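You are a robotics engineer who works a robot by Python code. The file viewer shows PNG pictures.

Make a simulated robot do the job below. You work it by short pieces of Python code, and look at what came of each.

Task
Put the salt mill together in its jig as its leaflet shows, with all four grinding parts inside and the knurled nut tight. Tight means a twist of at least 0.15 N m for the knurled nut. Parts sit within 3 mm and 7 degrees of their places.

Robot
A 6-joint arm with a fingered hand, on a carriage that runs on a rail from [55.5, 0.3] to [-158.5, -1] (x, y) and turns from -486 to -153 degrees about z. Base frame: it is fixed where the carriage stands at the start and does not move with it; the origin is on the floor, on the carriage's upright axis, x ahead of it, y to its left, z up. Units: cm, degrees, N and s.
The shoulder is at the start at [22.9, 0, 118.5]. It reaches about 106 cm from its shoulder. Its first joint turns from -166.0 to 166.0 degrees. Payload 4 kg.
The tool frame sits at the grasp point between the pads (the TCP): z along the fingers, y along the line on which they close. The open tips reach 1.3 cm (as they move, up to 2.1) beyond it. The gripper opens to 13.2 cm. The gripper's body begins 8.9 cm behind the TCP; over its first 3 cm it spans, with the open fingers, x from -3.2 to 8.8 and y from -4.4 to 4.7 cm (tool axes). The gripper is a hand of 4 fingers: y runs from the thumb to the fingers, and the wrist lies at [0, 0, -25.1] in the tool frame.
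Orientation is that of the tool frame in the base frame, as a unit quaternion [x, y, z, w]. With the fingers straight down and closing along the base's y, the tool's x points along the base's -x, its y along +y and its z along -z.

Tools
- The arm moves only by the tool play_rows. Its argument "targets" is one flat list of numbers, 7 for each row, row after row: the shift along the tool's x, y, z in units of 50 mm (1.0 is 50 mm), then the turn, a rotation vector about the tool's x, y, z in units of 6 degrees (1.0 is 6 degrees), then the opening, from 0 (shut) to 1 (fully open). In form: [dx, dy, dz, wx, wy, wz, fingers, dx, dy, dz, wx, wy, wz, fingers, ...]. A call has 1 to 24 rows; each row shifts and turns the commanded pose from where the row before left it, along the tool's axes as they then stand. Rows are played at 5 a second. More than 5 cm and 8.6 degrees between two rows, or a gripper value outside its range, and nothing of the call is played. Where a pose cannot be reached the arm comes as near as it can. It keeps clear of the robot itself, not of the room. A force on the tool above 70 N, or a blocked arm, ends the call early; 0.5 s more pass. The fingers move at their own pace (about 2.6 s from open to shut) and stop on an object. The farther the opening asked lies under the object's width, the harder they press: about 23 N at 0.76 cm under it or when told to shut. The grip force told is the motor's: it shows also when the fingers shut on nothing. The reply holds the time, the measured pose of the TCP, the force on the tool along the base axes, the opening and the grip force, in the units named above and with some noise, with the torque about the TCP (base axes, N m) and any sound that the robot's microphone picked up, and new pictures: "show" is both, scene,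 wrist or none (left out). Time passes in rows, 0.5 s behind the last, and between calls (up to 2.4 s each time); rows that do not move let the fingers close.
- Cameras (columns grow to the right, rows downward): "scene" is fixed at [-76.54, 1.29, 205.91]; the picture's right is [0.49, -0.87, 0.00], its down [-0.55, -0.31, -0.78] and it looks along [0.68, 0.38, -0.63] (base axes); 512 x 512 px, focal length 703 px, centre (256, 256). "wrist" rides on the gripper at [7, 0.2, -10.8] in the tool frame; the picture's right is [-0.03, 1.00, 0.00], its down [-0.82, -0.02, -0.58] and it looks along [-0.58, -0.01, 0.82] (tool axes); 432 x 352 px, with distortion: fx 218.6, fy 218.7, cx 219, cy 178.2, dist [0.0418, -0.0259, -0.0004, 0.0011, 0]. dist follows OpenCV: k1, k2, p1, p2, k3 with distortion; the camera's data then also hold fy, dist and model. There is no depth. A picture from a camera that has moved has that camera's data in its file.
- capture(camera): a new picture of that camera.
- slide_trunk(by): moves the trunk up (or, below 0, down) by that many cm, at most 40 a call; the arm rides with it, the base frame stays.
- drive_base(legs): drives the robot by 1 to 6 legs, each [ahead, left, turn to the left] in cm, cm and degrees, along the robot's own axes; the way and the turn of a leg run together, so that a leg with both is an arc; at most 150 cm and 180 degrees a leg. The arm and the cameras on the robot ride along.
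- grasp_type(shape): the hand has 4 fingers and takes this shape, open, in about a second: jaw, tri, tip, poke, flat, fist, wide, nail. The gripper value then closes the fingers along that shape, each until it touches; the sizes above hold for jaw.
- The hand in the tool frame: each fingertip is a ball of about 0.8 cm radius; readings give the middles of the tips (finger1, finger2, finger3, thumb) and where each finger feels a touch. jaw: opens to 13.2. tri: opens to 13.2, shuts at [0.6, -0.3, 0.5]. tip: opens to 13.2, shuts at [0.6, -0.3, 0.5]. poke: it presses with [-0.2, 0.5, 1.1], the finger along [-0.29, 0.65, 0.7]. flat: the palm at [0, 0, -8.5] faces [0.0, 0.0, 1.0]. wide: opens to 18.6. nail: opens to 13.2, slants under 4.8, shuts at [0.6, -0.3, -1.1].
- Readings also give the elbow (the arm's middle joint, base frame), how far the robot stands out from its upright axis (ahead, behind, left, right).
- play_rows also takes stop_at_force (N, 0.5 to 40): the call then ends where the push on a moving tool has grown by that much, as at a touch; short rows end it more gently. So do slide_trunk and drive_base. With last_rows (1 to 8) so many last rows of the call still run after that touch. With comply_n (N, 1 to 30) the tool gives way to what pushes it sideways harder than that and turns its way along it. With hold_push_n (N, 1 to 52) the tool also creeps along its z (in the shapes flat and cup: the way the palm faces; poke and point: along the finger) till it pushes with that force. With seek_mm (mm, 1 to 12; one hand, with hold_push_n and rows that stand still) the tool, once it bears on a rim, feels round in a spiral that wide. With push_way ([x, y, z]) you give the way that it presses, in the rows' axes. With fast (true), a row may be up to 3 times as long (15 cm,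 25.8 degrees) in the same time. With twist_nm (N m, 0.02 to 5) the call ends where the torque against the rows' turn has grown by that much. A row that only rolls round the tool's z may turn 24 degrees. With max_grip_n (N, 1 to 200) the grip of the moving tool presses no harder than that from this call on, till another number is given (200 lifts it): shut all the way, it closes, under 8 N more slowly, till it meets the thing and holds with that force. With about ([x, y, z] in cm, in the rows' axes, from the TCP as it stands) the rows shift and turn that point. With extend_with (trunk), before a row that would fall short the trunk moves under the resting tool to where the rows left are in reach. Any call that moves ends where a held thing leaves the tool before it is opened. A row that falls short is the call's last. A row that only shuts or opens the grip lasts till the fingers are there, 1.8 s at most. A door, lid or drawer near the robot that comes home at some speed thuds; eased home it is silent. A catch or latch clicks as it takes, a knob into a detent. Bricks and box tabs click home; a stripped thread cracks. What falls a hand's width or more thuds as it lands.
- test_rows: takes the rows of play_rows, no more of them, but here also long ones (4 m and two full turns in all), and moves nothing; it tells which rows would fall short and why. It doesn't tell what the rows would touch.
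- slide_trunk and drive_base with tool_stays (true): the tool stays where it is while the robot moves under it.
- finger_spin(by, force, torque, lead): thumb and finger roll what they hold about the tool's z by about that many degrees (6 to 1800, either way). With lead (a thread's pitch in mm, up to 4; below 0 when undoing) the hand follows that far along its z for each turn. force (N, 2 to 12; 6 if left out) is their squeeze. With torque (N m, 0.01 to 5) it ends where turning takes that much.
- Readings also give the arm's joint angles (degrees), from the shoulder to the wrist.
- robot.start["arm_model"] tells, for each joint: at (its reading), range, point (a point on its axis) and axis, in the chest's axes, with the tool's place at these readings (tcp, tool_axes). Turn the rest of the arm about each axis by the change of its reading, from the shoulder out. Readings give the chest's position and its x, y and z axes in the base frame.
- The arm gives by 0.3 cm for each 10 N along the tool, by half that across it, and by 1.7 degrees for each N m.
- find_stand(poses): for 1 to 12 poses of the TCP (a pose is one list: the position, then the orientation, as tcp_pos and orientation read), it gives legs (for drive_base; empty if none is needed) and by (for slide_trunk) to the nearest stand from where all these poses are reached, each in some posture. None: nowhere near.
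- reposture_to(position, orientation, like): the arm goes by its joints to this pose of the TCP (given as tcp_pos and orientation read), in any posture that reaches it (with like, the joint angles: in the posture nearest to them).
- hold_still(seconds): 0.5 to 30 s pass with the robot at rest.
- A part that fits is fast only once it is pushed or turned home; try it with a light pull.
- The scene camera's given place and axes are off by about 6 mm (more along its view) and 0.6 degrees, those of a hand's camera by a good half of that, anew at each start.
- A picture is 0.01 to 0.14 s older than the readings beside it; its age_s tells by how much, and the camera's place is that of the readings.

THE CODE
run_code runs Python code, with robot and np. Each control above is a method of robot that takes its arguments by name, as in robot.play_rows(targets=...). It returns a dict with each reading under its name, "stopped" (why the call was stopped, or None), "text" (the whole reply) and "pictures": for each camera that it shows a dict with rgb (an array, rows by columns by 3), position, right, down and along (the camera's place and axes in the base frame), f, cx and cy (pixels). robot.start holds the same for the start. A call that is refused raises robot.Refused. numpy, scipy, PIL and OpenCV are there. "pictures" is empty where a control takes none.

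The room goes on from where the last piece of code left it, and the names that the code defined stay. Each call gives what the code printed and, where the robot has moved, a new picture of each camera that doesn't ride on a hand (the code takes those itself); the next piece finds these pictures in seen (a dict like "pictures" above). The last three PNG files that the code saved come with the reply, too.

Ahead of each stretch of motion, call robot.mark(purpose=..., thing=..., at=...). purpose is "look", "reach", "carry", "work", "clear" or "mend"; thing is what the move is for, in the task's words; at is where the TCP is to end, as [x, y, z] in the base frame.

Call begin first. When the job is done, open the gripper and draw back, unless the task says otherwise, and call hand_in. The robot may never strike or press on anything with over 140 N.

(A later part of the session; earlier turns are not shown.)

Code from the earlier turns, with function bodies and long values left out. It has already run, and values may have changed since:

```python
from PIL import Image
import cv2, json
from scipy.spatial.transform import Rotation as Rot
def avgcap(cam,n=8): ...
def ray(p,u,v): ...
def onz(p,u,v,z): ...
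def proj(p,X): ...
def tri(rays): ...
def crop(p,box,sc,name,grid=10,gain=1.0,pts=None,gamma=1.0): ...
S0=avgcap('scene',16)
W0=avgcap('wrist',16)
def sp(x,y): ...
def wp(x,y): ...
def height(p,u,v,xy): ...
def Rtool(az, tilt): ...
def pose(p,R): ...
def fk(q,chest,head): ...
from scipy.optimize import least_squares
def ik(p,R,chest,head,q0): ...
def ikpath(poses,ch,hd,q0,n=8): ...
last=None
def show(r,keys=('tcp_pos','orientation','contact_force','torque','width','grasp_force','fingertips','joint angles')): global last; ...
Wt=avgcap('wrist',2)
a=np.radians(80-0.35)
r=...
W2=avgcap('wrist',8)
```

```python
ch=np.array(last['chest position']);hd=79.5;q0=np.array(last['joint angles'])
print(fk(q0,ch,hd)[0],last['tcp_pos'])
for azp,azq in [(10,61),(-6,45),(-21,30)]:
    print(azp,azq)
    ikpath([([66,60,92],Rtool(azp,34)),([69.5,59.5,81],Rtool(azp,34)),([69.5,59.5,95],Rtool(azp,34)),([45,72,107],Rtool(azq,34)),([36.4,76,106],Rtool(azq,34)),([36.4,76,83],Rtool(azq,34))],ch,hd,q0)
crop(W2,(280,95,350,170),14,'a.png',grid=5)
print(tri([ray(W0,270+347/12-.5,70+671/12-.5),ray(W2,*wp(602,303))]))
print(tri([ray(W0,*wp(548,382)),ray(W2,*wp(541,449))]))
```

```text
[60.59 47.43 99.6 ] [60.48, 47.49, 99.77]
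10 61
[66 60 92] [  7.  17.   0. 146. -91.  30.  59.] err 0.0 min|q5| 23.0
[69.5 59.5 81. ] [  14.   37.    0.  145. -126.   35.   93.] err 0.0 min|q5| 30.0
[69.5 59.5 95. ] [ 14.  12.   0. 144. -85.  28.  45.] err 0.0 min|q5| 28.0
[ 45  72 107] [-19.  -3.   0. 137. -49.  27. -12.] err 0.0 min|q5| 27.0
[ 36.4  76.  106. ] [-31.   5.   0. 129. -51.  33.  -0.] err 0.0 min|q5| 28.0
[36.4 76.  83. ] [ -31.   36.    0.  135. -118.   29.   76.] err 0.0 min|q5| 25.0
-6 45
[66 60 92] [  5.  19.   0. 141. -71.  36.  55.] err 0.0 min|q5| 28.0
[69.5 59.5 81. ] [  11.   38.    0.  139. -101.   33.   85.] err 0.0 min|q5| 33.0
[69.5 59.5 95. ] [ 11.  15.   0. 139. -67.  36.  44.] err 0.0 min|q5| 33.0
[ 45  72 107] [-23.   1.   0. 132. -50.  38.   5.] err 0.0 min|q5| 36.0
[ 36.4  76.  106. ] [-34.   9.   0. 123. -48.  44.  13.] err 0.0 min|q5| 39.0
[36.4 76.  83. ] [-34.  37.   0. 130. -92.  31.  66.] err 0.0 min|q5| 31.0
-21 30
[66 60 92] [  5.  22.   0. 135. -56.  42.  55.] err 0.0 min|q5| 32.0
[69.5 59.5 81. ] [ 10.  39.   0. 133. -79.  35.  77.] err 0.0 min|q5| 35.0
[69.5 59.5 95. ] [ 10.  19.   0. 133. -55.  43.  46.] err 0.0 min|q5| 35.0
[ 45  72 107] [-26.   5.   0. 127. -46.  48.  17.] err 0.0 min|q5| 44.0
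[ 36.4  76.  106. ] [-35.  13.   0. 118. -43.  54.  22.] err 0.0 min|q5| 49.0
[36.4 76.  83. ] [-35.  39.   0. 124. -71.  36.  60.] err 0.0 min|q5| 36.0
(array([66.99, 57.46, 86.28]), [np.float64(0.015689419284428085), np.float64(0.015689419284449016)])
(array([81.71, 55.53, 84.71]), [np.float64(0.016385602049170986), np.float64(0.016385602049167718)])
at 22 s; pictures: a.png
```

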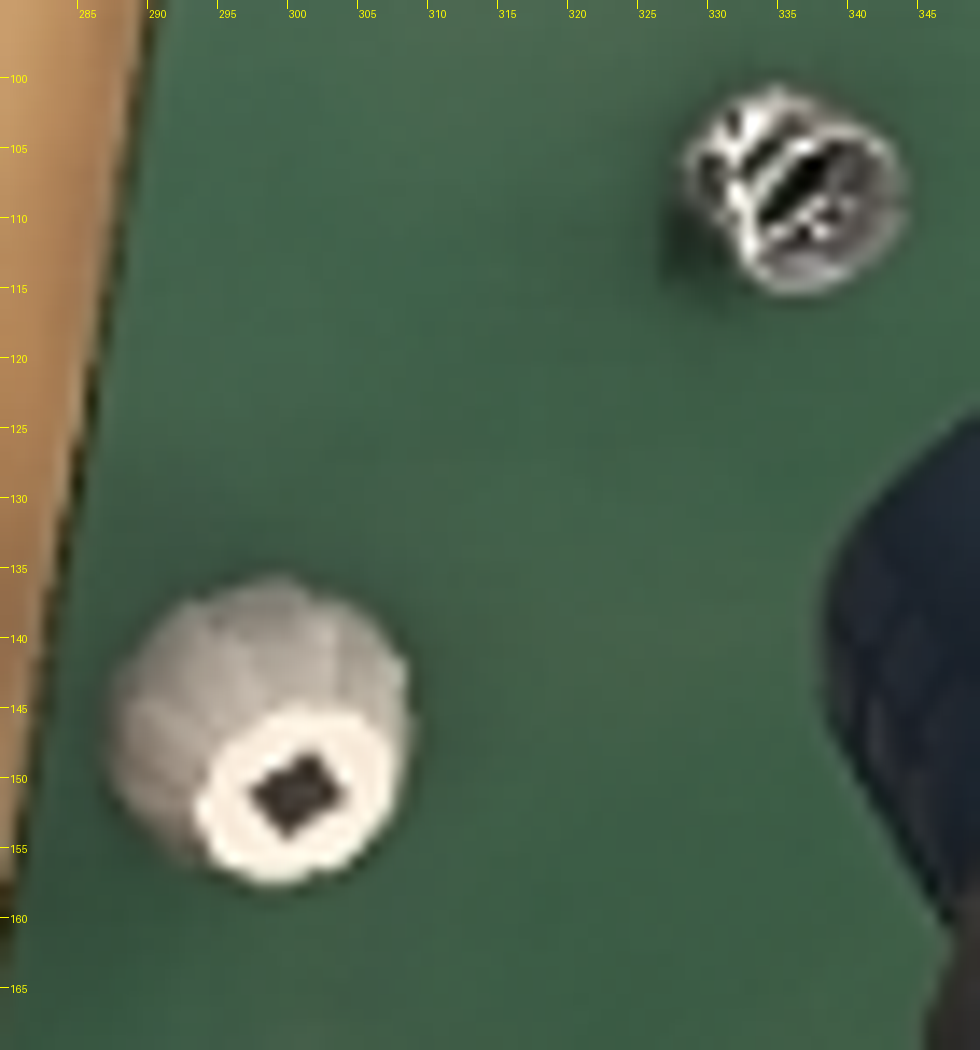

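```python
def RofR(r): return Rot.from_quat(r['orientation']).as_matrix()
def tipsW(r): return np.array(r['tcp_pos'])+np.array(r['fingertips'])@RofR(r).T
pts=proj(S0,tipsW(robot.start));print(pts)
crop(S0,(325,160,420,235),12,'a.png',grid=5,pts=pts,gain=1.6)
S1=avgcap('scene',8)
pts=proj(S1,tipsW(last));print(pts)
crop(S1,(315,185,410,260),12,'b.png',grid=5,pts=pts,gain=1.6)
crop(W2,(0,0,432,352),3,'c.png',grid=20,pts=proj(W2,tipsW(last)))
```

```text
[[344.28 194.94]
 [350.31 187.97]
 [407.69 204.36]
 [402.33 212.26]]
[[331.91 223.39]
 [337.91 216.35]
 [392.29 233.27]
 [386.89 241.2 ]]
at 22 s; pictures: a.png, b.png, c.png
```

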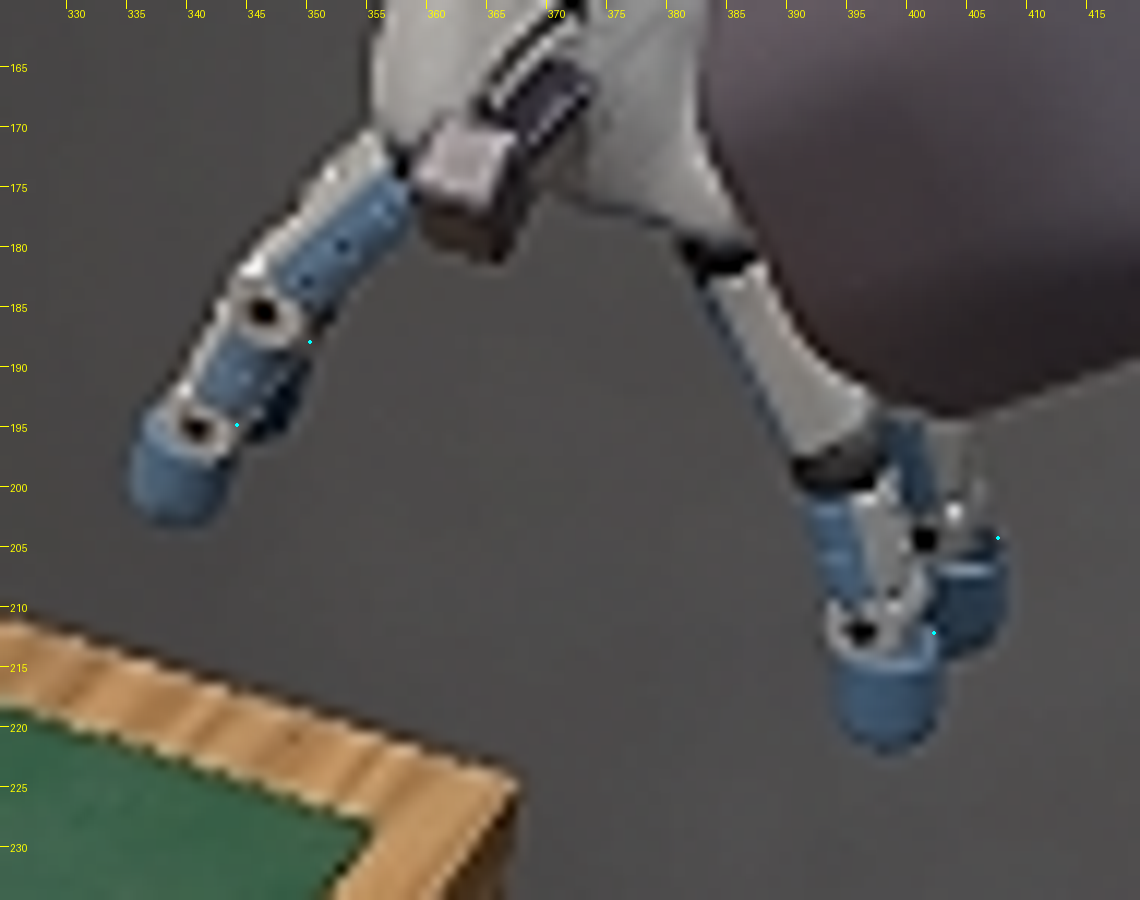

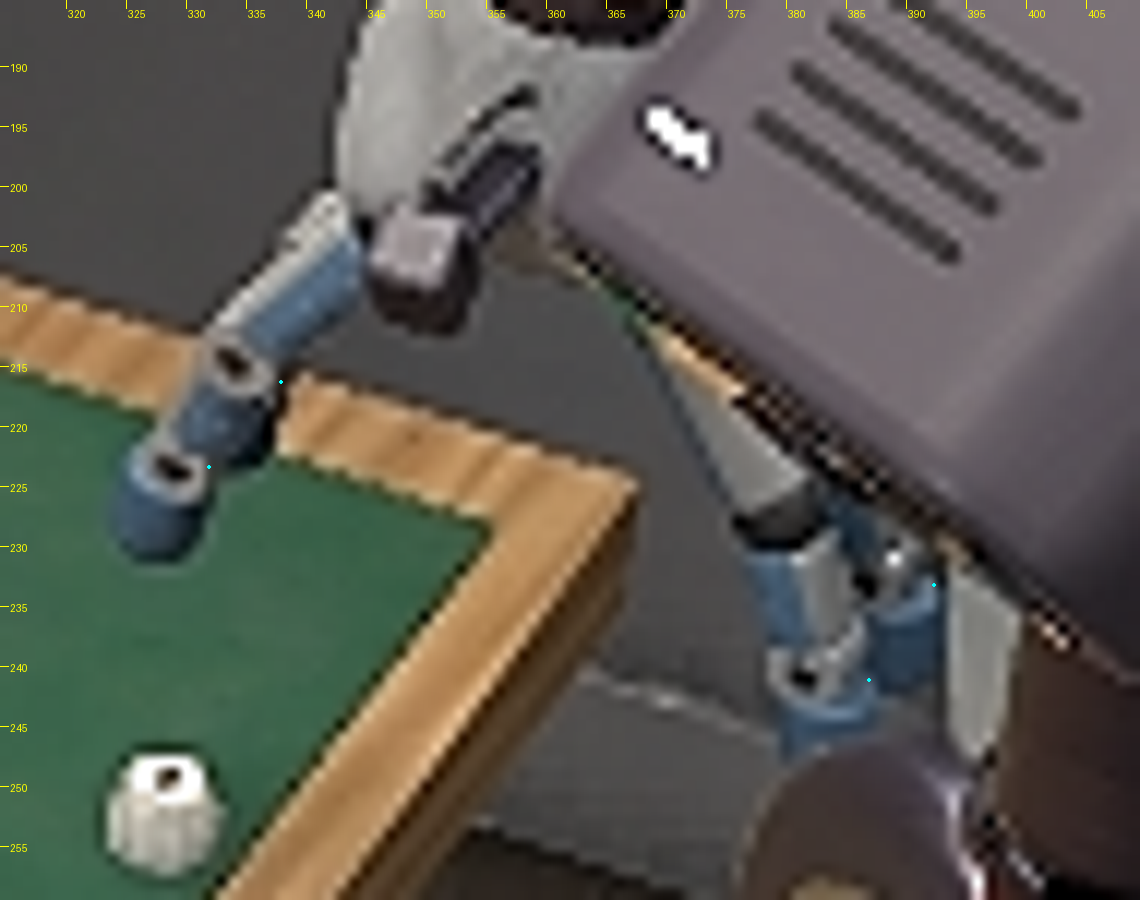

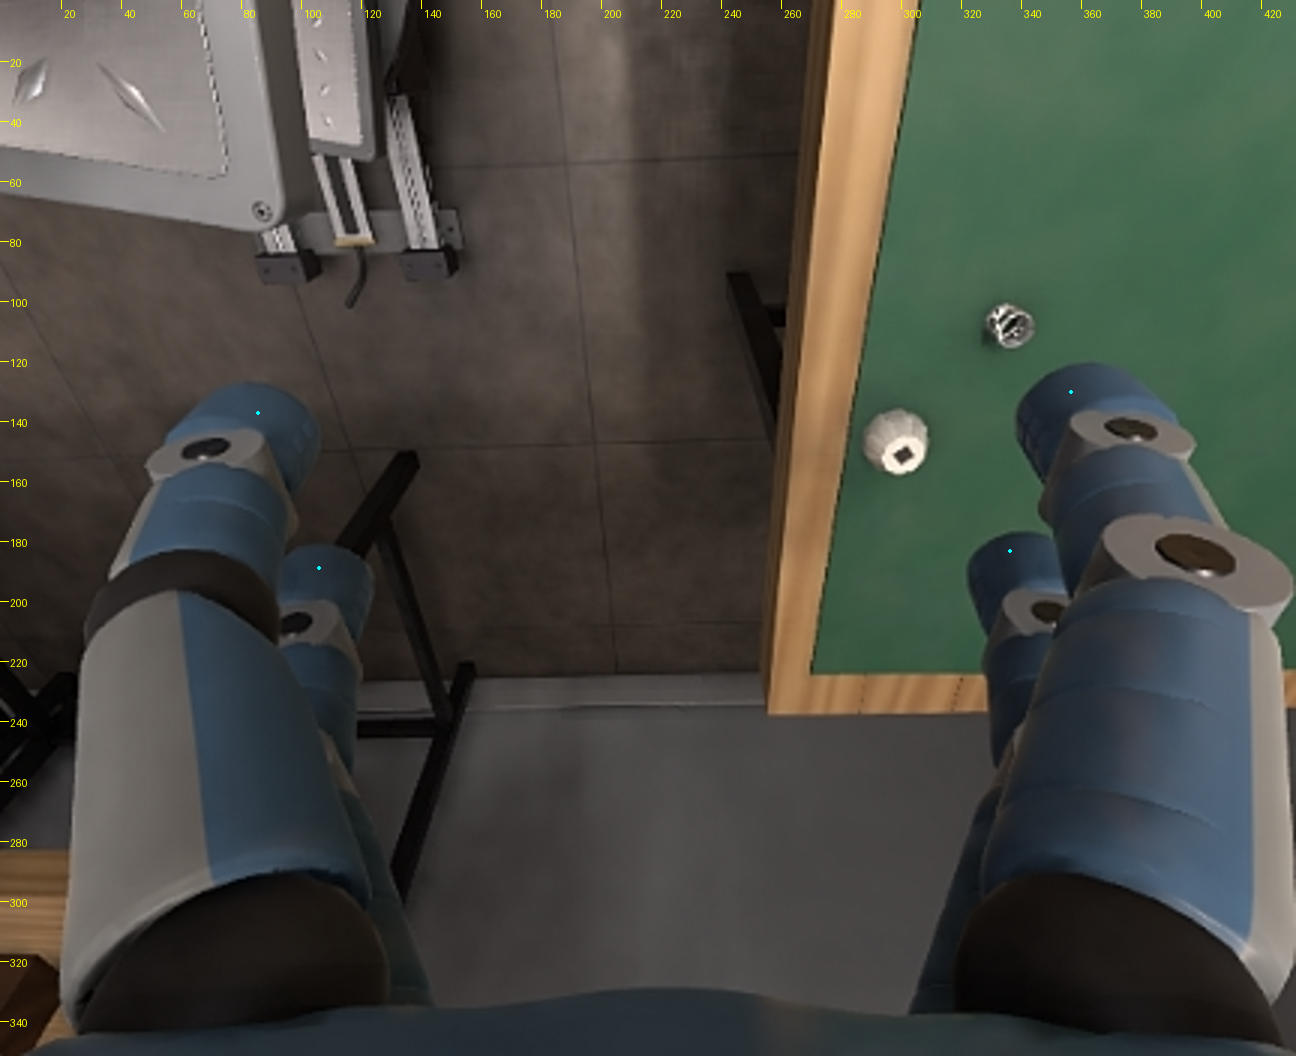

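```python
def rotcam(p,rv,dt=np.zeros(3)):
    q=dict(p);R=Rot.from_rotvec(rv).as_matrix()
    for k in ['right','down','along']: q[k]=R@np.array(p[k])
    q['position']=np.array(p['position'])+dt
    return q
T0=tipsW(robot.start);T1=tipsW(last)
obs=[(T0[0],(339.3,200.0)),(T0[3],(398.3,218.0)),(T0[2],(403.7,210.2)),(T1[0],(327.5,228.0))]
res=least_squares(lambda x:np.r_[np.concatenate([proj(rotcam(S0,x),X)-np.array(u) for X,u in obs]),x*30],np.zeros(3));srv=res.x;print(np.degrees(srv),res.fun)
SC=rotcam(S0,srv)
print(tri([ray(SC,328.5,249.2),ray(W0,270+347/12-.5,70+671/12-.5),ray(W2,280+297/14-.5,95+795/14-.5)]))
print(tri([ray(SC,355.6,228.7),ray(W0,*wp(548,382)),ray(W2,*wp(541,449))]))
def rows_for(poses,p0,R0):
    rows=[];p=np.array(p0,float);R=R0
    for P,Q,g in poses:
        d=R.T@(np.array(P)-p)/5;w=np.degrees(Rot.from_matrix(R.T@Q).as_rotvec())/6
        rows.append(list(map(float,np.r_[d,w,g])));p=np.array(P,float);R=Q
    return rows
from scipy.spatial.transform import Slerp
from scipy.ndimage import gaussian_filter1d
def path(wps,p0,R0,g0,v=3.5,w=7.0,ease=True,smooth=0.0):
    # wps: (pos,R,opening); v cm and w degrees at most a row
    P=[np.array(p0,float)]+[np.array(a[0],float) for a in wps];Rs=[R0]+[a[1] for a in wps];G=[g0]+[a[2] for a in wps]
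    L=[max(np.linalg.norm(P[i+1]-P[i])/v,np.degrees(Rot.from_matrix(Rs[i].T@Rs[i+1]).magnitude())/w,1e-3) for i in range(len(wps))]
    s=np.r_[0,np.cumsum(L)];tot=s[-1]
    n=max(1,int(np.ceil(tot+(1.6 if ease and tot>1 else 0))))
    wt=np.ones(n)
    if ease and n>=4: wt[0]=.45;wt[-1]=.35;wt[-2]=.75;wt[1]=.85
    ts=np.cumsum(wt)/wt.sum()*tot;ts[-1]=tot
    sl=Slerp(s,Rot.from_matrix(np.array(Rs)));P=np.array(P)
    def pos(t): return np.array([np.interp(t,s,P[:,k]) for k in range(3)])
    out=[]
    for t in ts:
        h=min(smooth,t,tot-t)
        pp=np.mean([pos(t+u*h) for u in np.linspace(-1,1,9)],0)
        out.append((pp,sl(min(t,tot)).as_matrix(),float(np.interp(t,s,G))))
    return out
cmd={'p':np.array(last['tcp_pos']),'R':RofR(last),'g':1.0}
def brief(r):
    global last
    last=r
    print('\n'.join(l for l in r['text'].split('\n') if not l.startswith(('elbow','trunk travel','robot x','stands out','chest axes','shape'))))
def go(wps,v=3.5,w=7.0,smooth=1.0,ease=True,test=False,extra=0,quiet=False,**kw):
    global last
    p0=np.array(last['tcp_pos']);R0=RofR(last)
    ps=path(wps,p0,R0,cmd['g'],v,w,ease,smooth)
    ps+= [ps[-1]]*extra
    rows=rows_for(ps,p0,R0)
    if test:
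        print(len(rows),robot.test_rows(targets=sum(rows[:24],[]))['text']);return
    for i in range(0,len(rows),24):
        r=robot.play_rows(targets=sum(rows[i:i+24],[]),**kw);last=r
        if r['stopped']: break
    cmd.update(p=ps[-1][0],R=ps[-1][1],g=ps[-1][2])
    if not quiet: brief(r)
    print('rows',len(rows),'stopped',r['stopped'],'pos err',np.array(r['tcp_pos'])-ps[-1][0],'rot err',np.degrees(Rot.from_matrix(RofR(r)@ps[-1][1].T).as_rotvec()))
    return r
c=[onz(W2,280+x/14-.5,95+y/14-.5,85) for x,y in [(310,751),(347,795),(288,840),(247,795)]]
for i in range(4):
    d=c[(i+1)%4]-c[i];print(np.linalg.norm(d),np.degrees(np.arctan2(d[1],d[0]))%90)
go([([66,58,95],Rtool(-6,34),0.45)],test=True)
```

```text
[-0.42 -0.62  0.06] [ 0.83 -0.01 -0.42 -0.13 -0.41 -0.15  0.03  0.28 -0.22 -0.33  0.03]
(array([67.27, 57.62, 85.7 ]), [np.float64(0.13512451372793077), np.float64(0.0794072603581514), np.float64(0.09359769354765911)])
(array([82.73, 55.81, 83.56]), [np.float64(0.12602870984024186), np.float64(0.11377385993397801), np.float64(0.14632031104561516)])
0.6413197439912647 42.27214796421497
0.6520393544856362 45.351946053831796
0.6833259954032354 43.5245220333932
0.6660674087045403 41.68624240853197
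7 every row is in reach
fingertips at the last pose, as now bent (base frame): [[65.7, 65.4, 93.6], [68.7, 65.1, 95.6], [67.2, 50.4, 95.6], [64.2, 50.7, 93.6]]
at 22 s; pictures: scene
```

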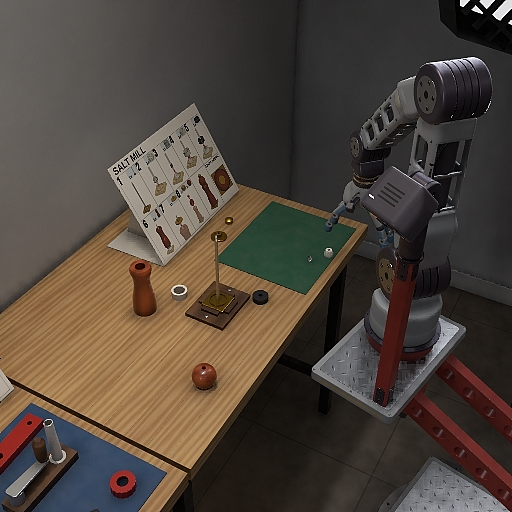

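```python
TILT=34
robot.mark(purpose='reach',thing='grinding cone',at=[67.3,57.6,85])
r=go([([66,57.8,91.5],Rtool(-7,TILT),0.36)],v=2.5,w=6,extra=1)
W3=avgcap('wrist',8);crop(W3,(0,0,432,352),3,'a.png',grid=20,pts=proj(W3,np.r_[tipsW(last),[[67.3,57.6,85.7]]]))
```

```text
time: 22.9
tcp_pos: [61.54, 48.92, 98.86]
orientation: [0.008, 0.999, -0.005, 0.039]
contact_force: [0.2, -0.2, 0.3]
torque: [0.01, -0.01, 0.0]
width: 11.97
grasp_force: 12.9
fingertips: [[1.76, 6.78, 0.45], [-1.82, 6.66, 0.52], [-1.77, -6.7, 0.47], [1.74, -6.64, 0.47]]
joint angles: [28.1, -4.6, 0.0, 146.6, -6.4, 35.9, -32.3]
out of reach, approached as far as the arm can: row 2 (row 2: joint 3 at its end (1 is at the shoulder); short by 0.9 cm and 2.0 degrees)
joints allow a turn about the tool's z of: [200.0, -140.0]
chest position: [42.79, 28.26, 108.2]
rows 9 stopped None pos err [-4.46 -8.88  7.36] rot err [ 1.52 29.5   5.79]
at 23 s; pictures: scene, a.png
```

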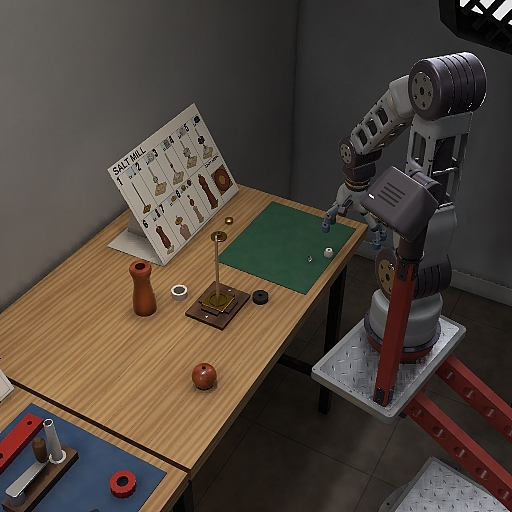

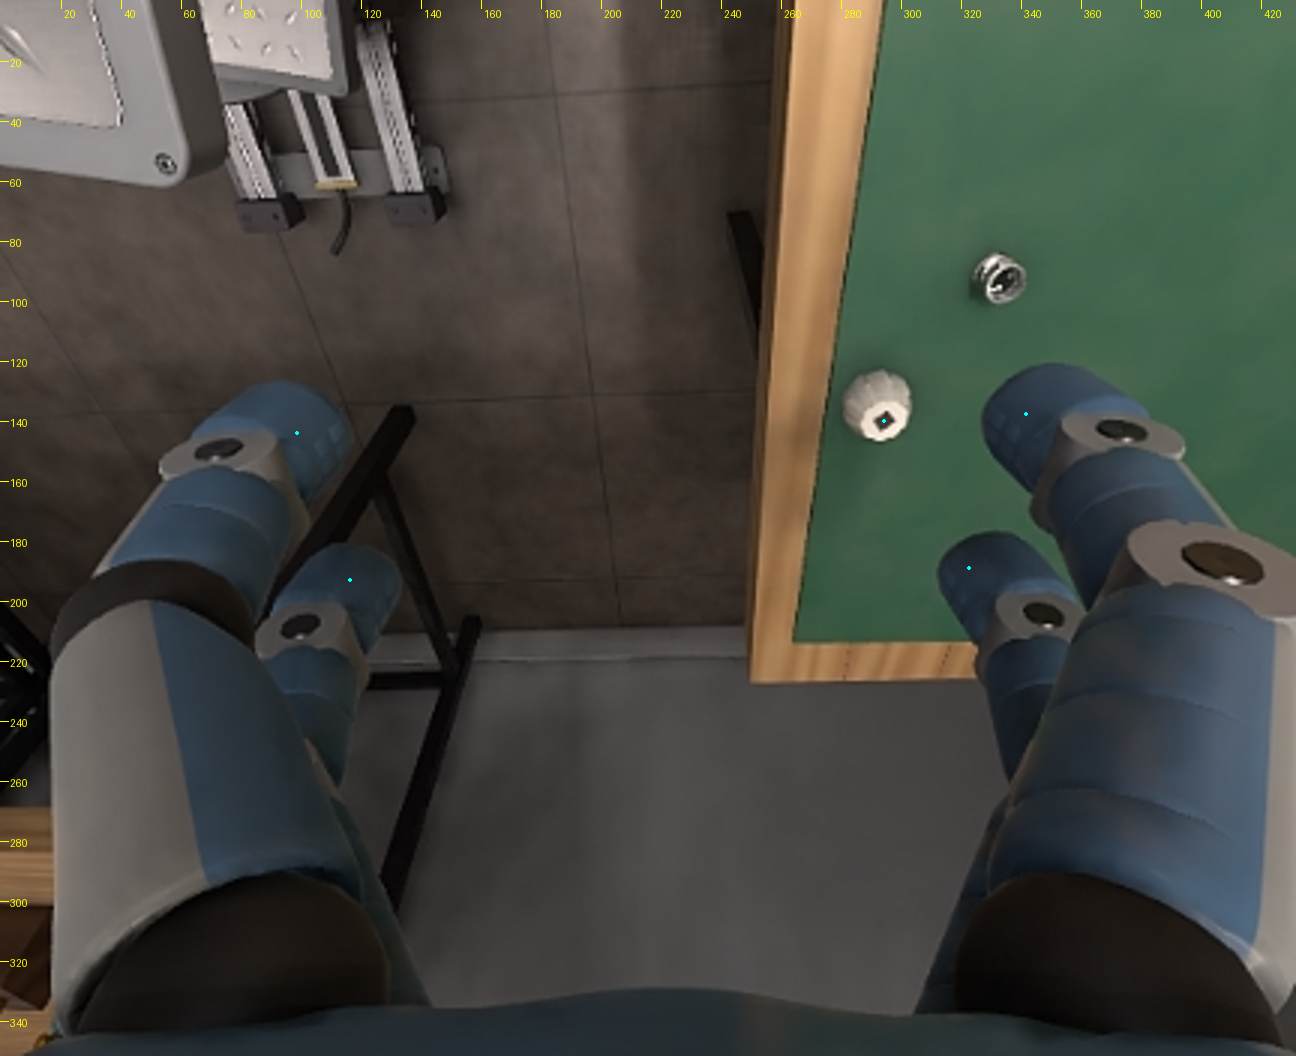

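```python
def go(wps,v=3.5,w=7.0,smooth=1.0,ease=True,test=False,extra=0,quiet=False,**kw):
    global last
    p0=np.array(last['tcp_pos']);R0=RofR(last)
    ps=path(wps,p0,R0,cmd['g'],v,w,ease,smooth)
    ps+= [ps[-1]]*extra
    rows=rows_for(ps,p0,R0)
    t=robot.test_rows(targets=sum(rows[:24],[]))['text']
    if test or not t.startswith('every row is in reach'):
        print('NOT PLAYED',len(rows),t);return
    for i in range(0,len(rows),24):
        r=robot.play_rows(targets=sum(rows[i:i+24],[]),**kw);last=r
        if r['stopped'] or 'out of reach' in r['text']: break
    cmd.update(p=ps[-1][0],R=ps[-1][1],g=ps[-1][2])
    if not quiet: brief(r)
    print('rows',len(rows),'stopped',r['stopped'],'pos err',np.array(r['tcp_pos'])-ps[-1][0],'rot err',np.degrees(Rot.from_matrix(RofR(r)@ps[-1][1].T).as_rotvec()))
    return r
cmd['g']=11.97/13.2
r=go([([64.2,54.5,97],Rtool(-4,15),0.62),([66,57.8,91.5],Rtool(-7,TILT),0.36)],v=2.5,w=6,extra=1)
W4=avgcap('wrist',8);crop(W4,(0,0,432,352),3,'a.png',grid=20,pts=proj(W4,np.r_[tipsW(last),[[67.3,57.6,85.7]]]))
```

```text
time: 25.2
tcp_pos: [66.03, 57.91, 91.46]
orientation: [0.059, 0.955, -0.015, 0.291]
contact_force: [0.1, 0.3, 0.4]
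torque: [0.0, -0.01, 0.05]
width: 4.65
grasp_force: 0.1
fingertips: [[1.79, 3.1, 0.44], [-1.78, 3.06, 0.49], [-1.85, -3.07, 0.51], [1.78, -3.26, 0.52]]
joint angles: [6.0, 19.3, 0.0, 143.6, -74.4, 34.7, 59.9]
joints allow a turn about the tool's z of: [110.0, -230.0]
chest position: [42.79, 28.26, 108.2]
rows 9 stopped None pos err [ 0.03  0.11 -0.04] rot err [0.34 0.09 0.03]
at 25 s; pictures: scene, a.png
```

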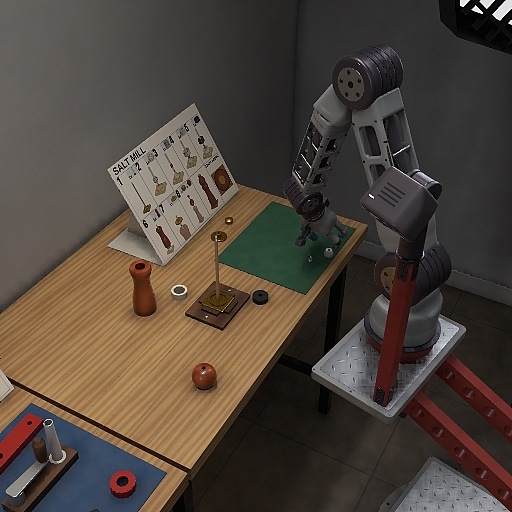

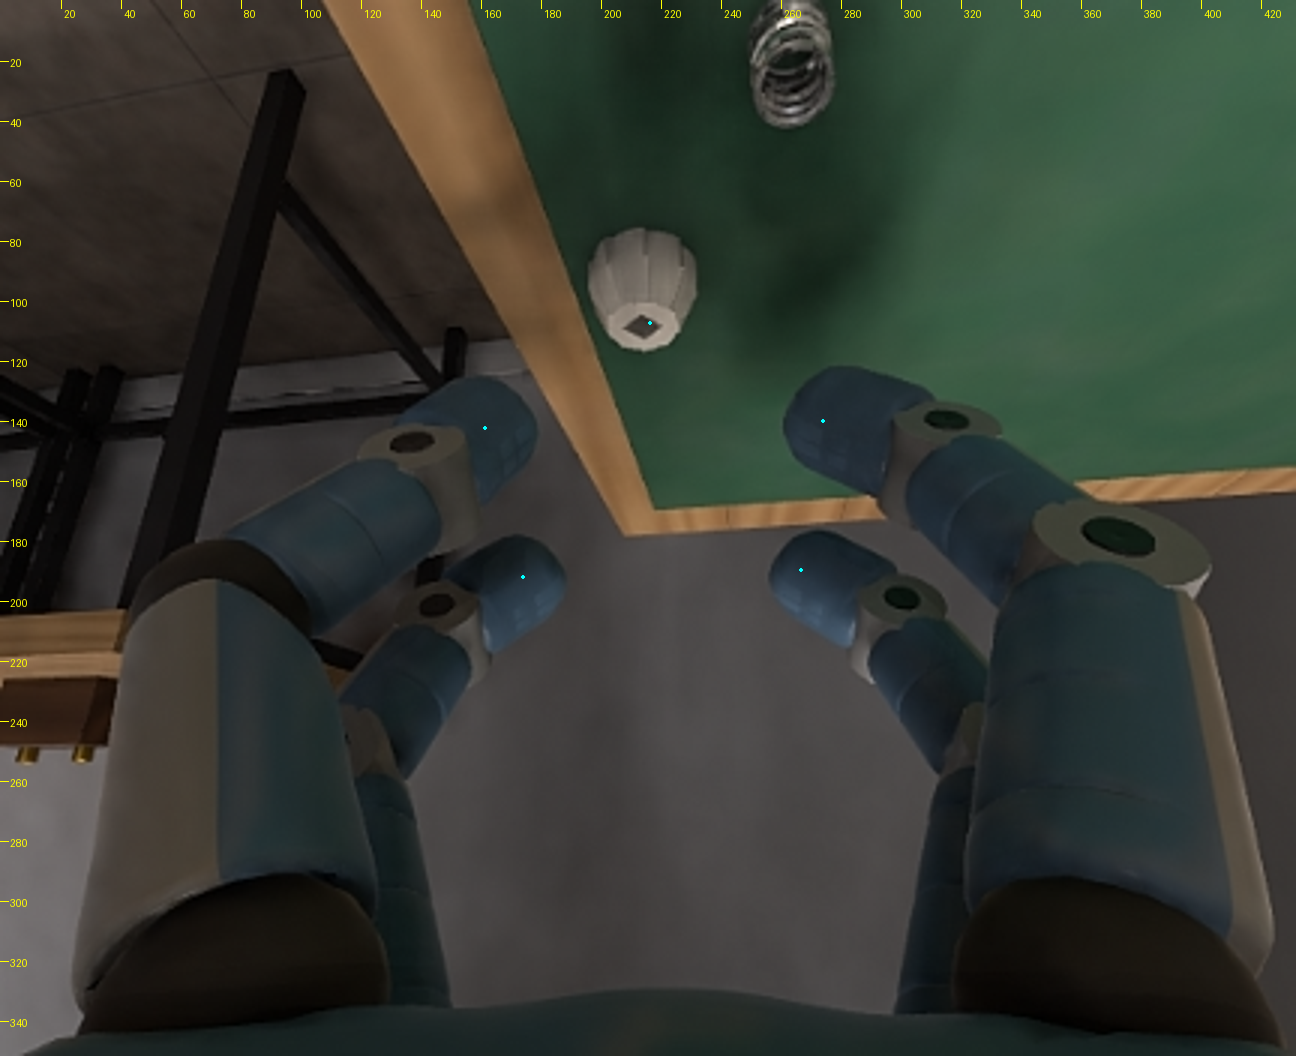

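```python
def blob(p,u,v,rad,dark=True,chan=None,th=None):
    g=p['rgb'].mean(2) if chan is None else chan
    k=8;x0=int(round(u))-rad;y0=int(round(v))-rad
    c=cv2.resize(g[y0:y0+2*rad+1,x0:x0+2*rad+1].astype(np.float32),None,fx=k,fy=k,interpolation=cv2.INTER_CUBIC)
    sx=int((u-x0+.5)*k);sy=int((v-y0+.5)*k)
    if th is None: th=(c[sy,sx]+np.percentile(c,85 if dark else 15))/2
    m=(c<th) if dark else (c>th)
    n,l=cv2.connectedComponents(m.astype(np.uint8));m=l==l[sy,sx]
    cs,_=cv2.findContours(m.astype(np.uint8),cv2.RETR_EXTERNAL,cv2.CHAIN_APPROX_NONE)
    C=(max(cs,key=len)[:,0,:]+.5)/k-.5+[x0,y0]
    yy,xx=np.nonzero(m)
    return np.array([(xx.mean()+.5)/k-.5+x0,(yy.mean()+.5)/k-.5+y0]),C
H={}
for n,p,u,v,rad in [('W0',W0,298.4,125.4,4),('W2',W2,300.7,151.3,5),('W3',W3,294.3,139.6,5),('W4',W4,213.8,108.3,8)]:
    H[n]=blob(p,u,v,rad);print(n,H[n][0])
V={'W0':W0,'W2':W2,'W3':W3,'W4':W4}
X,e=tri([ray(V[n],*H[n][0]) for n in V]);print(X,np.array(e))
for n in V:
    pts=np.array([onz(V[n],u,v,X[2]) for u,v in H[n][1]])[:,:2].astype(np.float32)
    print(n,cv2.minAreaRect(pts*100))
crop(W4,(185,65,245,125),16,'a.png',grid=5,pts=H['W4'][1][::6],gain=1.5)
ims=[crop(p,(int(u)-20,int(v)-20,int(u)+20,int(v)+20),12,None,grid=5) for p,u,v in [(W0,270,195),(W2,263,230),(W3,257,220),(W4,212,173)]]
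o=Image.new('RGB',(960,960))
for i,m in enumerate(ims): o.paste(m,((i%2)*480,(i//2)*480))
o.save('b.png')
```

```text
W0 [298.4  125.58]
W2 [300.73 151.24]
W3 [294.25 139.85]
W4 [213.67 108.47]
[67.08 57.51 86.07] [0.04 0.07 0.02 0.09]
W0 ((6709.935546875, 5755.29296875), (64.72774505615234, 67.5304946899414), 41.29694747924805)
W2 ((6713.93798828125, 5756.25732421875), (68.99584197998047, 66.9674301147461), 39.97474670410156)
W3 ((6707.5595703125, 5748.8251953125), (69.72843170166016, 68.37004089355469), 40.80623245239258)
W4 ((6697.93603515625, 5746.11572265625), (69.34085083007812, 69.82054138183594), 41.46176528930664)
at 25 s; pictures: a.png, b.png
```

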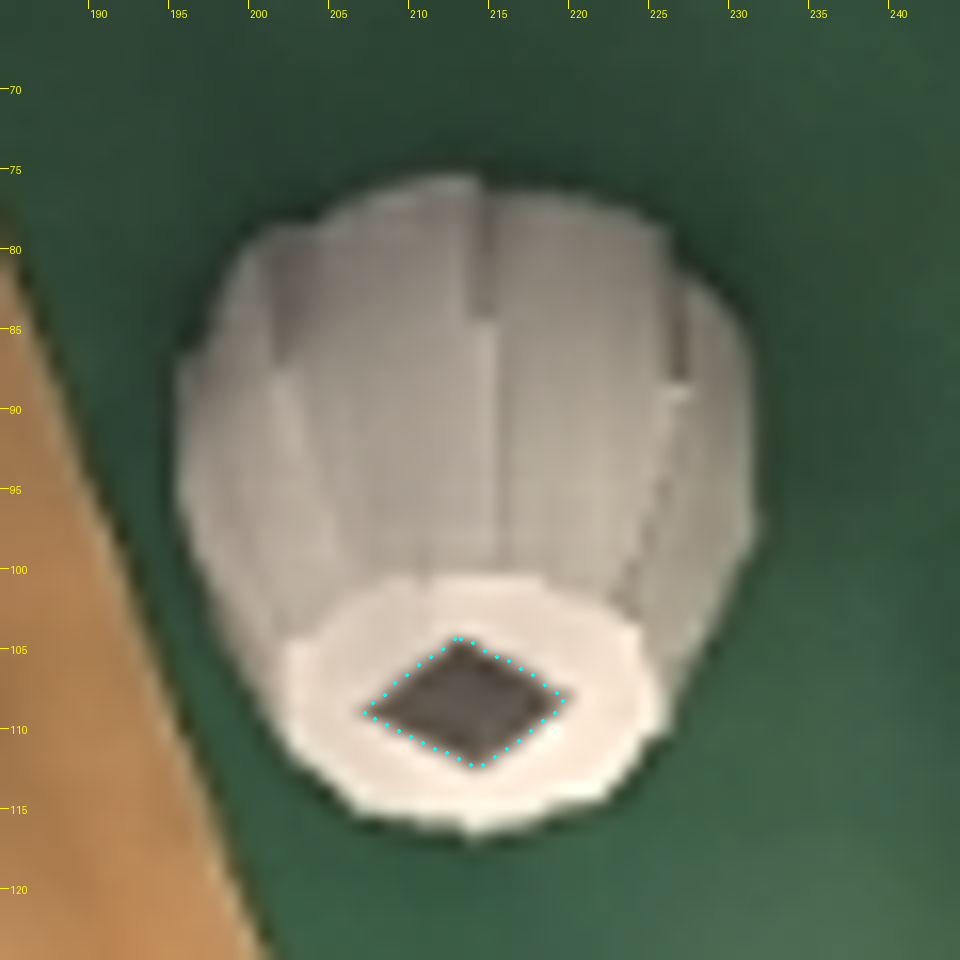

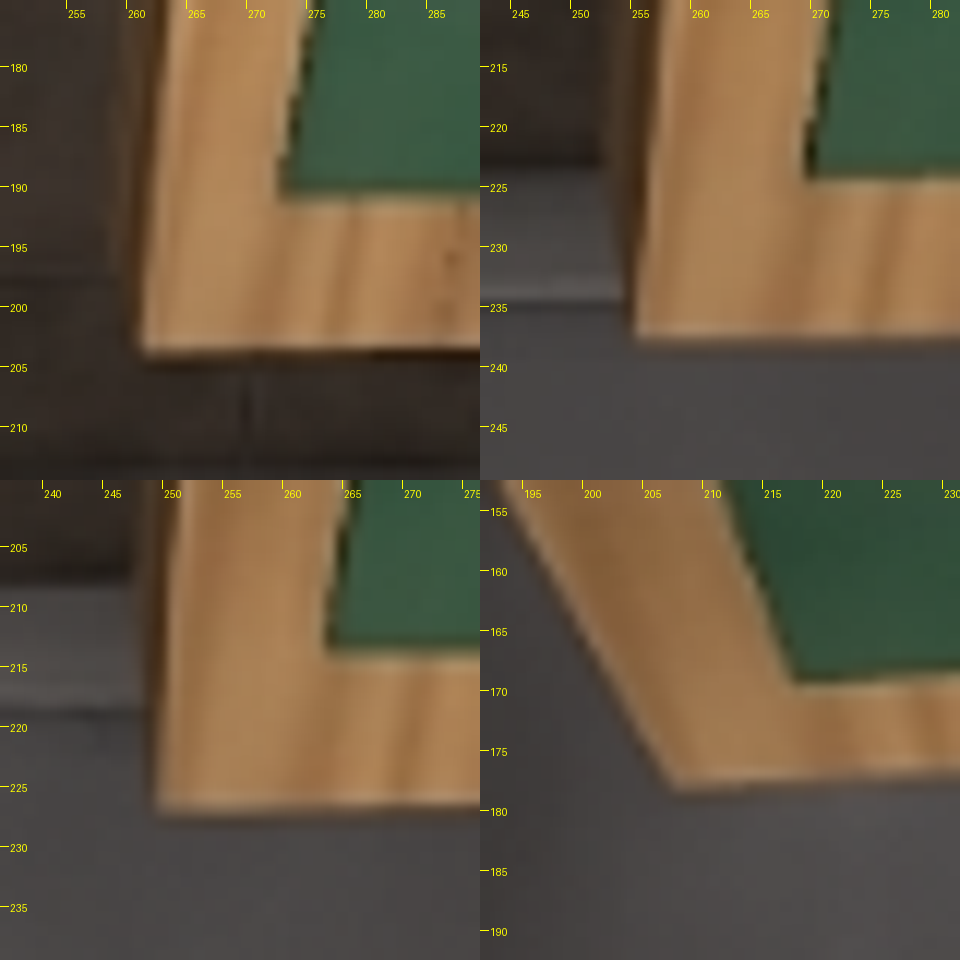

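```python
np.set_printoptions(precision=3,suppress=True)
def fixcam(p,m):
    # m: rotation (camera axes, rad) and shift (camera axes, cm)
    B=np.stack([p['right'],p['down'],p['along']],1).astype(float)
    U,_,Vt=np.linalg.svd(B);B=U@Vt
    q=dict(p);q['position']=np.array(p['position'])+B@m[3:6];B=B@Rot.from_rotvec(m[:3]).as_matrix()
    q['right'],q['down'],q['along']=B.T
    return q
OBS={'conehole':{n:H[n][0] for n in H},
     'matc':{'W0':(272.6,190.8),'W2':(269.4,224.5),'W3':(263.4,214.1),'W4':(217.6,169.5)},
     'tabc':{'W0':(261,204),'W2':(255.2,237.8),'W3':(249.2,227.2),'W4':(207.5,178.5)}}
mount=np.zeros(6)
def bundle(verbose=True,sp=0.03,sr=0.05):
    global mount,PT,VD
    names=[k for k in OBS if len(OBS[k])>=2];vs=list(V)
    X0=[tri([ray(V[n],*u) for n,u in OBS[k].items()])[0] for k in names]
    def cams(x):
        d=x[6+3*len(names):].reshape(-1,6)
        return {n:fixcam(V[n],x[:6]+d[i]) for i,n in enumerate(vs)},d
    def f(x):
        C,d=cams(x);r=[]
        for i,k in enumerate(names):
            for n,u in OBS[k].items(): r.append((proj(C[n],x[6+3*i:9+3*i])-np.array(u))/0.25)
        r.append(x[:3]/np.radians(.35));r.append(x[3:6]/.25)
        r.append((d[:,:3]/np.radians(sr)).ravel());r.append((d[:,3:]/sp).ravel())
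        return np.concatenate(r)
    s=least_squares(f,np.r_[mount,np.concatenate(X0),np.zeros(6*len(vs))])
    mount=s.x[:6];PT={k:s.x[6+3*i:9+3*i] for i,k in enumerate(names)};VD,d=cams(s.x)
    cov=np.linalg.inv(s.jac.T@s.jac);sd=np.sqrt(np.diag(cov))
    if verbose:
        print('mount deg',np.degrees(mount[:3]),'cm',mount[3:],'sd',np.degrees(sd[:3]),sd[3:6],'cost',s.cost)
        for i,k in enumerate(names):
            print(k,PT[k],'sd',sd[6+3*i:9+3*i],'res',{n:np.round(proj(VD[n],PT[k])-np.array(u),1).tolist() for n,u in OBS[k].items()})
bundle()
C4=VD['W4'];X=PT['conehole']
for u,v in [(195.3,92),(231.7,92),(202,108.8),(226,108)]:
    o,d=ray(C4,u,v);n=np.cross(d,[0,0,1]);n/=np.linalg.norm(n);print('radius',(X-o)@n)
for zt in (83.5,83.8,84.1): print(zt,np.linalg.norm(onz(C4,214,76,zt)[:2]-X[:2]))
```

```text
mount deg [ 0.07  -0.081 -0.26 ] cm [ 0.029 -0.091  0.127] sd [0.246 0.251 0.253] [0.248 0.228 0.16 ] cost 4.116278961326085
conehole [66.966 57.447 85.988] sd [0.223 0.268 0.193] res {'W0': [0.0, 0.0], 'W2': [-0.0, -0.1], 'W3': [-0.1, 0.0], 'W4': [0.1, 0.1]}
matc [81.99  55.465 84.224] sd [0.217 0.3   0.233] res {'W0': [0.2, 0.2], 'W2': [-0.1, -0.1], 'W3': [0.1, -0.0], 'W4': [-0.1, -0.0]}
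tabc [85.71  53.317 84.02 ] sd [0.214 0.313 0.25 ] res {'W0': [-0.2, -0.2], 'W2': [-0.1, 0.2], 'W3': [0.2, 0.1], 'W4': [-0.0, -0.0]}
radius -1.3482207833891995
radius 1.3345005142442803
radius -0.8394255486626828
radius 0.8816800304400951
83.5 0.5029052036490284
83.8 0.7933398739482885
84.1 1.0840249934510335
at 25 s; pictures: none, as the robot has not moved
```

```python
TILT=40
PP=np.array([1.8,-0.05,0.5])
def tcp_for(X,R,pp=None): return np.array(X,float)-R@(PP if pp is None else np.array(pp))
Rc=Rtool(-11,TILT)
ch=np.array(last['chest position'])
Xc=np.array([66.97,57.45,85.15])
ikpath([(tcp_for(Xc+[0,0,1],Rc),Rc),(tcp_for(Xc,Rc),Rc)],ch,hd,last['joint angles'])
r=go([(tcp_for(Xc+[0,0,3.0],Rc),Rc,0.31),(tcp_for(Xc+[0,0,0.8],Rc),Rc,0.29)],v=1.3,w=3,extra=1)
W5=avgcap('wrist',8);V['W5']=W5
crop(W5,(130,90,310,220),7,'a.png',grid=10,pts=proj(fixcam(W5,mount),np.r_[tipsW(last),[PT['conehole']]]),gain=1.5)
print(tipsW(last))
```

```text
[68.018 57.297 87.69 ] [  6.  29.   0. 143. -85.  40.  76.] err 0.0 min|q5| 35.0
[68.018 57.297 86.69 ] [  6.  30.   0. 143. -87.  40.  79.] err 0.0 min|q5| 40.0
time: 26.9
tcp_pos: [68.05, 57.22, 87.52]
orientation: [0.091, 0.935, -0.034, 0.341]
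contact_force: [1.5, 0.4, 0.5]
torque: [0.02, 0.0, -0.04]
width: 3.87
grasp_force: 0.0
fingertips: [[1.83, 2.7, 0.54], [-1.77, 2.71, 0.5], [-1.82, -2.68, 0.5], [1.83, -2.83, 0.43]]
joint angles: [5.6, 29.4, 0.0, 142.5, -85.0, 40.0, 77.2]
joints allow a turn about the tool's z of: [90.0, -250.0]
chest position: [42.79, 28.26, 108.2]
rows 7 stopped None pos err [ 0.032 -0.077  0.03 ] rot err [-0.101 -0.065 -0.149]
[[67.539 60.07  85.924]
 [70.219 59.556 88.273]
 [69.214 54.26  88.313]
 [66.4   54.658 86.017]]
at 27 s; pictures: scene, a.png
```

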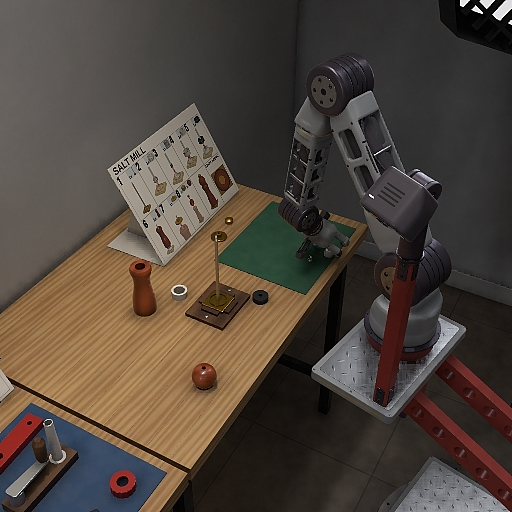

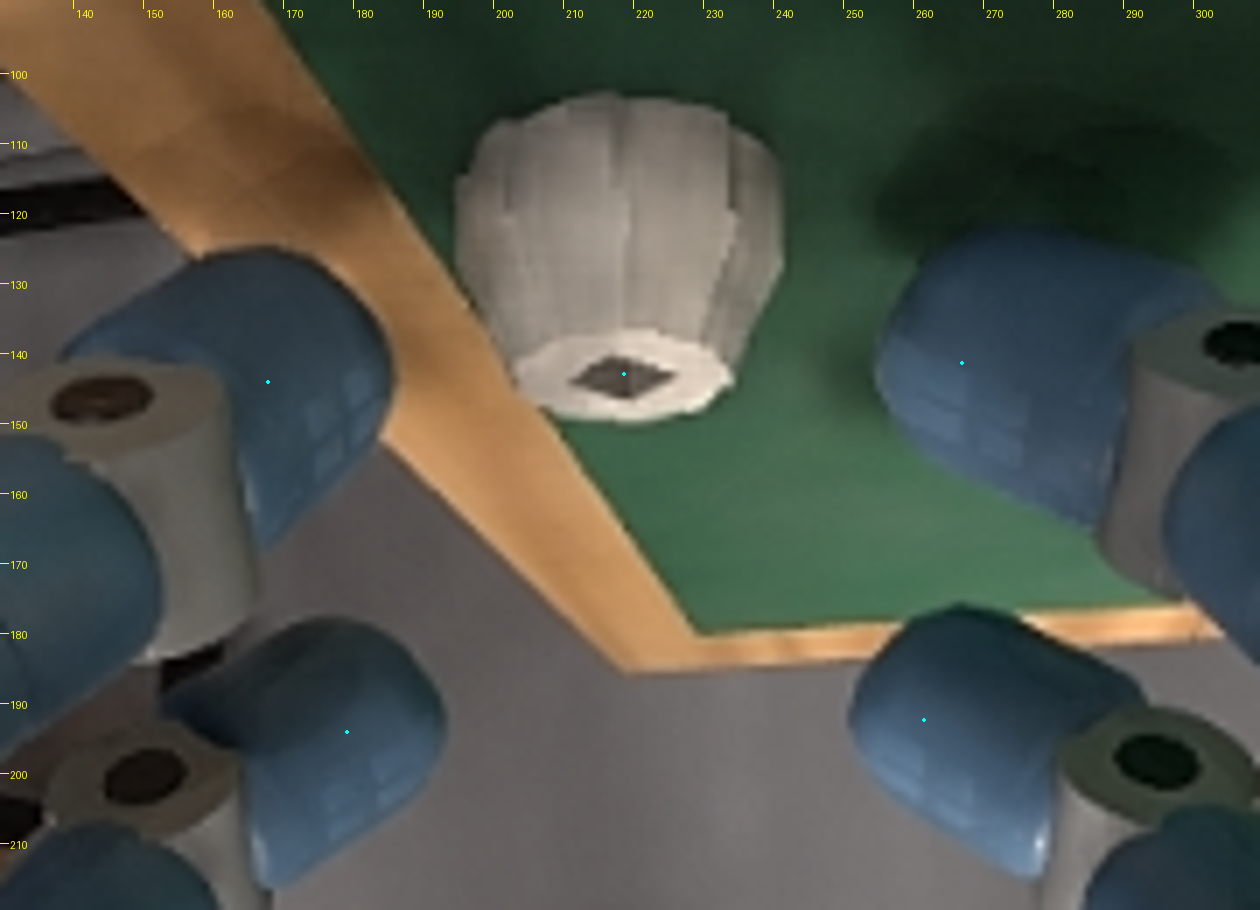

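```python
OBS['conehole']['W5']=blob(W5,218.3,143.3,9)[0]
OBS['matc']['W5']=(130+698/7-.5,90+636/7-.5);OBS['tabc']['W5']=(130+620/7-.5,90+676/7-.5)
# camera in tool frame (nominal) from the readings
Rl=RofR(last);CT={k:Rl.T@np.array(W5[k]) for k in ['right','down','along']};CT['position']=Rl.T@(np.array(W5['position'])-np.array(last['tcp_pos']))
for k in ['f','fy','cx','cy','dist']: CT[k]=W5[k]
print(CT)
TOOLOBS=[([1.8,-0.065,0.5],(220.1,143.0)),([-1.8,0.01,0.5],(222.0,192.6))]
def bundle(verbose=True,sp=0.03,sr=0.05,only=None):
    global mount,PT,VD
    names=[k for k in OBS if len(OBS[k])>=2];vs=list(V)
    X0=[tri([ray(V[n],*u) for n,u in OBS[k].items()])[0] for k in names]
    def cams(x):
        d=x[6+3*len(names):].reshape(-1,6)
        return {n:fixcam(V[n],x[:6]+d[i]) for i,n in enumerate(vs)},d
    def f(x):
        C,d=cams(x);r=[]
        for i,k in enumerate(names):
            for n,u in OBS[k].items(): r.append((proj(C[n],x[6+3*i:9+3*i])-np.array(u))/0.25)
        ct=fixcam(CT,x[:6])
        for X,u in TOOLOBS: r.append((proj(ct,X)-np.array(u))/np.array([0.6,1.2]))
        r.append(x[:3]/np.radians(.35));r.append(x[3:6]/.25)
        r.append((d[:,:3]/np.radians(sr)).ravel());r.append((d[:,3:]/sp).ravel())
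        return np.concatenate(r)
    s=least_squares(f,np.r_[mount,np.concatenate(X0),np.zeros(6*len(vs))])
    mount=s.x[:6];PT={k:s.x[6+3*i:9+3*i] for i,k in enumerate(names)};VD,d=cams(s.x)
    cov=np.linalg.inv(s.jac.T@s.jac);sd=np.sqrt(np.diag(cov))
    if verbose:
        print('mount deg',np.degrees(mount[:3]),'cm',mount[3:],'sd',np.degrees(sd[:3]),sd[3:6],'cost',round(s.cost,1))
        for i,k in enumerate(names):
            if only is None or k in only: print(k,PT[k],'sd',sd[6+3*i:9+3*i],'res',{n:np.round(proj(VD[n],PT[k])-np.array(u),1).tolist() for n,u in OBS[k].items()})
bundle()
Xc=np.r_[PT['conehole'][:2],PT['matc'][2]+0.97];print(Xc)
r=go([(tcp_for(Xc,Rc),Rc,0.29)],v=0.25,ease=False,stop_at_force=4)
W6=avgcap('wrist',4);V['W6']=W6
if not r['stopped']:
    r=robot.play_rows(targets=[0,0,0,0,0,0,0.0]*2,max_grip_n=12);brief(r);cmd['g']=0
    W7=avgcap('wrist',8)
    crop(W7,(130,90,310,220),7,'a.png',grid=10,pts=proj(fixcam(W7,mount),np.r_[tipsW(last),[PT['conehole']]]),gain=1.5)
```

```text
{'right': array([-0.026,  1.   ,  0.003]), 'down': array([-0.817, -0.019, -0.577]), 'along': array([-0.576, -0.017,  0.817]), 'position': array([  7.243,   0.202, -10.801]), 'f': 218.6, 'fy': 218.7, 'cx': 219.0, 'cy': 178.2, 'dist': array([ 0.042, -0.026, -0.   ,  0.001,  0.   ])}
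mount deg [ 0.081 -0.079 -0.408] cm [-0.116 -0.066  0.099] sd [0.238 0.189 0.189] [0.049 0.077 0.144] cost 7.1
conehole [66.923 57.28  86.033] sd [0.127 0.042 0.079] res {'W0': [0.0, 0.0], 'W2': [-0.0, -0.1], 'W3': [-0.1, 0.0], 'W4': [0.0, -0.0], 'W5': [0.0, 0.0]}
matc [81.895 55.33  84.315] sd [0.15  0.083 0.083] res {'W0': [0.3, 0.3], 'W2': [0.0, -0.1], 'W3': [0.1, 0.0], 'W4': [-0.0, 0.1], 'W5': [-0.2, -0.2]}
tabc [85.556 53.164 84.141] sd [0.153 0.1   0.096] res {'W0': [-0.2, -0.3], 'W2': [-0.1, 0.1], 'W3': [0.2, 0.0], 'W4': [-0.1, 0.1], 'W5': [0.3, -0.0]}
[66.923 57.28  85.285]
time: 28.4
tcp_pos: [67.83, 57.25, 86.8]
orientation: [0.091, 0.935, -0.034, 0.341]
contact_force: [-1.0, 0.3, 0.9]
torque: [0.02, 0.06, -0.01]
width: 3.87
grasp_force: 0.0
fingertips: [[1.83, 2.7, 0.54], [-1.77, 2.71, 0.5], [-1.82, -2.68, 0.5], [1.83, -2.83, 0.43]]
touch: [[2.31, 2.62, 1.45], -, -, -]
joint angles: [5.5, 30.3, 0.0, 142.6, -86.2, 39.9, 78.8]
joints allow a turn about the tool's z of: [90.0, -250.0]
chest position: [42.79, 28.26, 108.2]
stopped in row 3: the force on the tool changed by as much as was asked; the commanded pose now lies on the row's line, as far along as the tool got
rows 3 stopped stopped in row 3: the force on the tool changed by as much as was asked; the commanded pose now lies on the row's line, as far along as the tool got pos err [-0.141  0.122 -0.025] rot err [-0.101 -0.065 -0.149]
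at 28 s; pictures: scene
```

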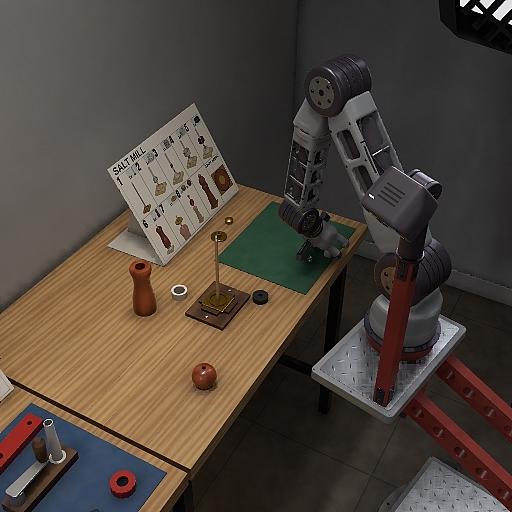

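```python
C6=fixcam(W6,mount);u=blob(W6,*proj(C6,PT['conehole']),9)[0];print(u,proj(C6,PT['conehole']))
OBS['conehole']['W6']=u
Xg=np.r_[PT['conehole'][:2],85.36]
cmd['g']=0.26
r=go([(tcp_for(Xg,Rc),Rc,0.24)],ease=False,quiet=True,max_grip_n=12)
r=robot.play_rows(targets=[0,0,0,0,0,0,0.0]*2);brief(r);cmd['g']=0
W7=avgcap('wrist',8)
crop(W7,(130,90,310,220),7,'a.png',grid=10,pts=proj(fixcam(W7,mount),np.r_[tipsW(last),[PT['conehole']]]),gain=1.5)
```

```text
[219.023 149.311] [220.317 149.546]
rows 1 stopped None pos err [ 0.129 -0.138  0.16 ] rot err [-0.101 -0.065 -0.149]
time: 29.9
tcp_pos: [68.1, 56.99, 87.05]
orientation: [0.091, 0.935, -0.034, 0.341]
contact_force: [0.5, 0.3, 0.0]
mean force: [0.04, -0.05, 0.26]
torque: [-0.01, -0.04, 0.02]
width: 2.15
grasp_force: 0.0
fingertips: [[1.76, 2.1, 0.45], [-1.82, 0.98, 0.48], [-1.83, -1.06, 0.51], [1.8, -2.31, 0.46]]
joint angles: [5.9, 30.2, 0.0, 142.7, -86.4, 39.9, 78.6]
joints allow a turn about the tool's z of: [90.0, -250.0]
chest position: [42.79, 28.26, 108.2]
at 30 s; pictures: scene, a.png
```

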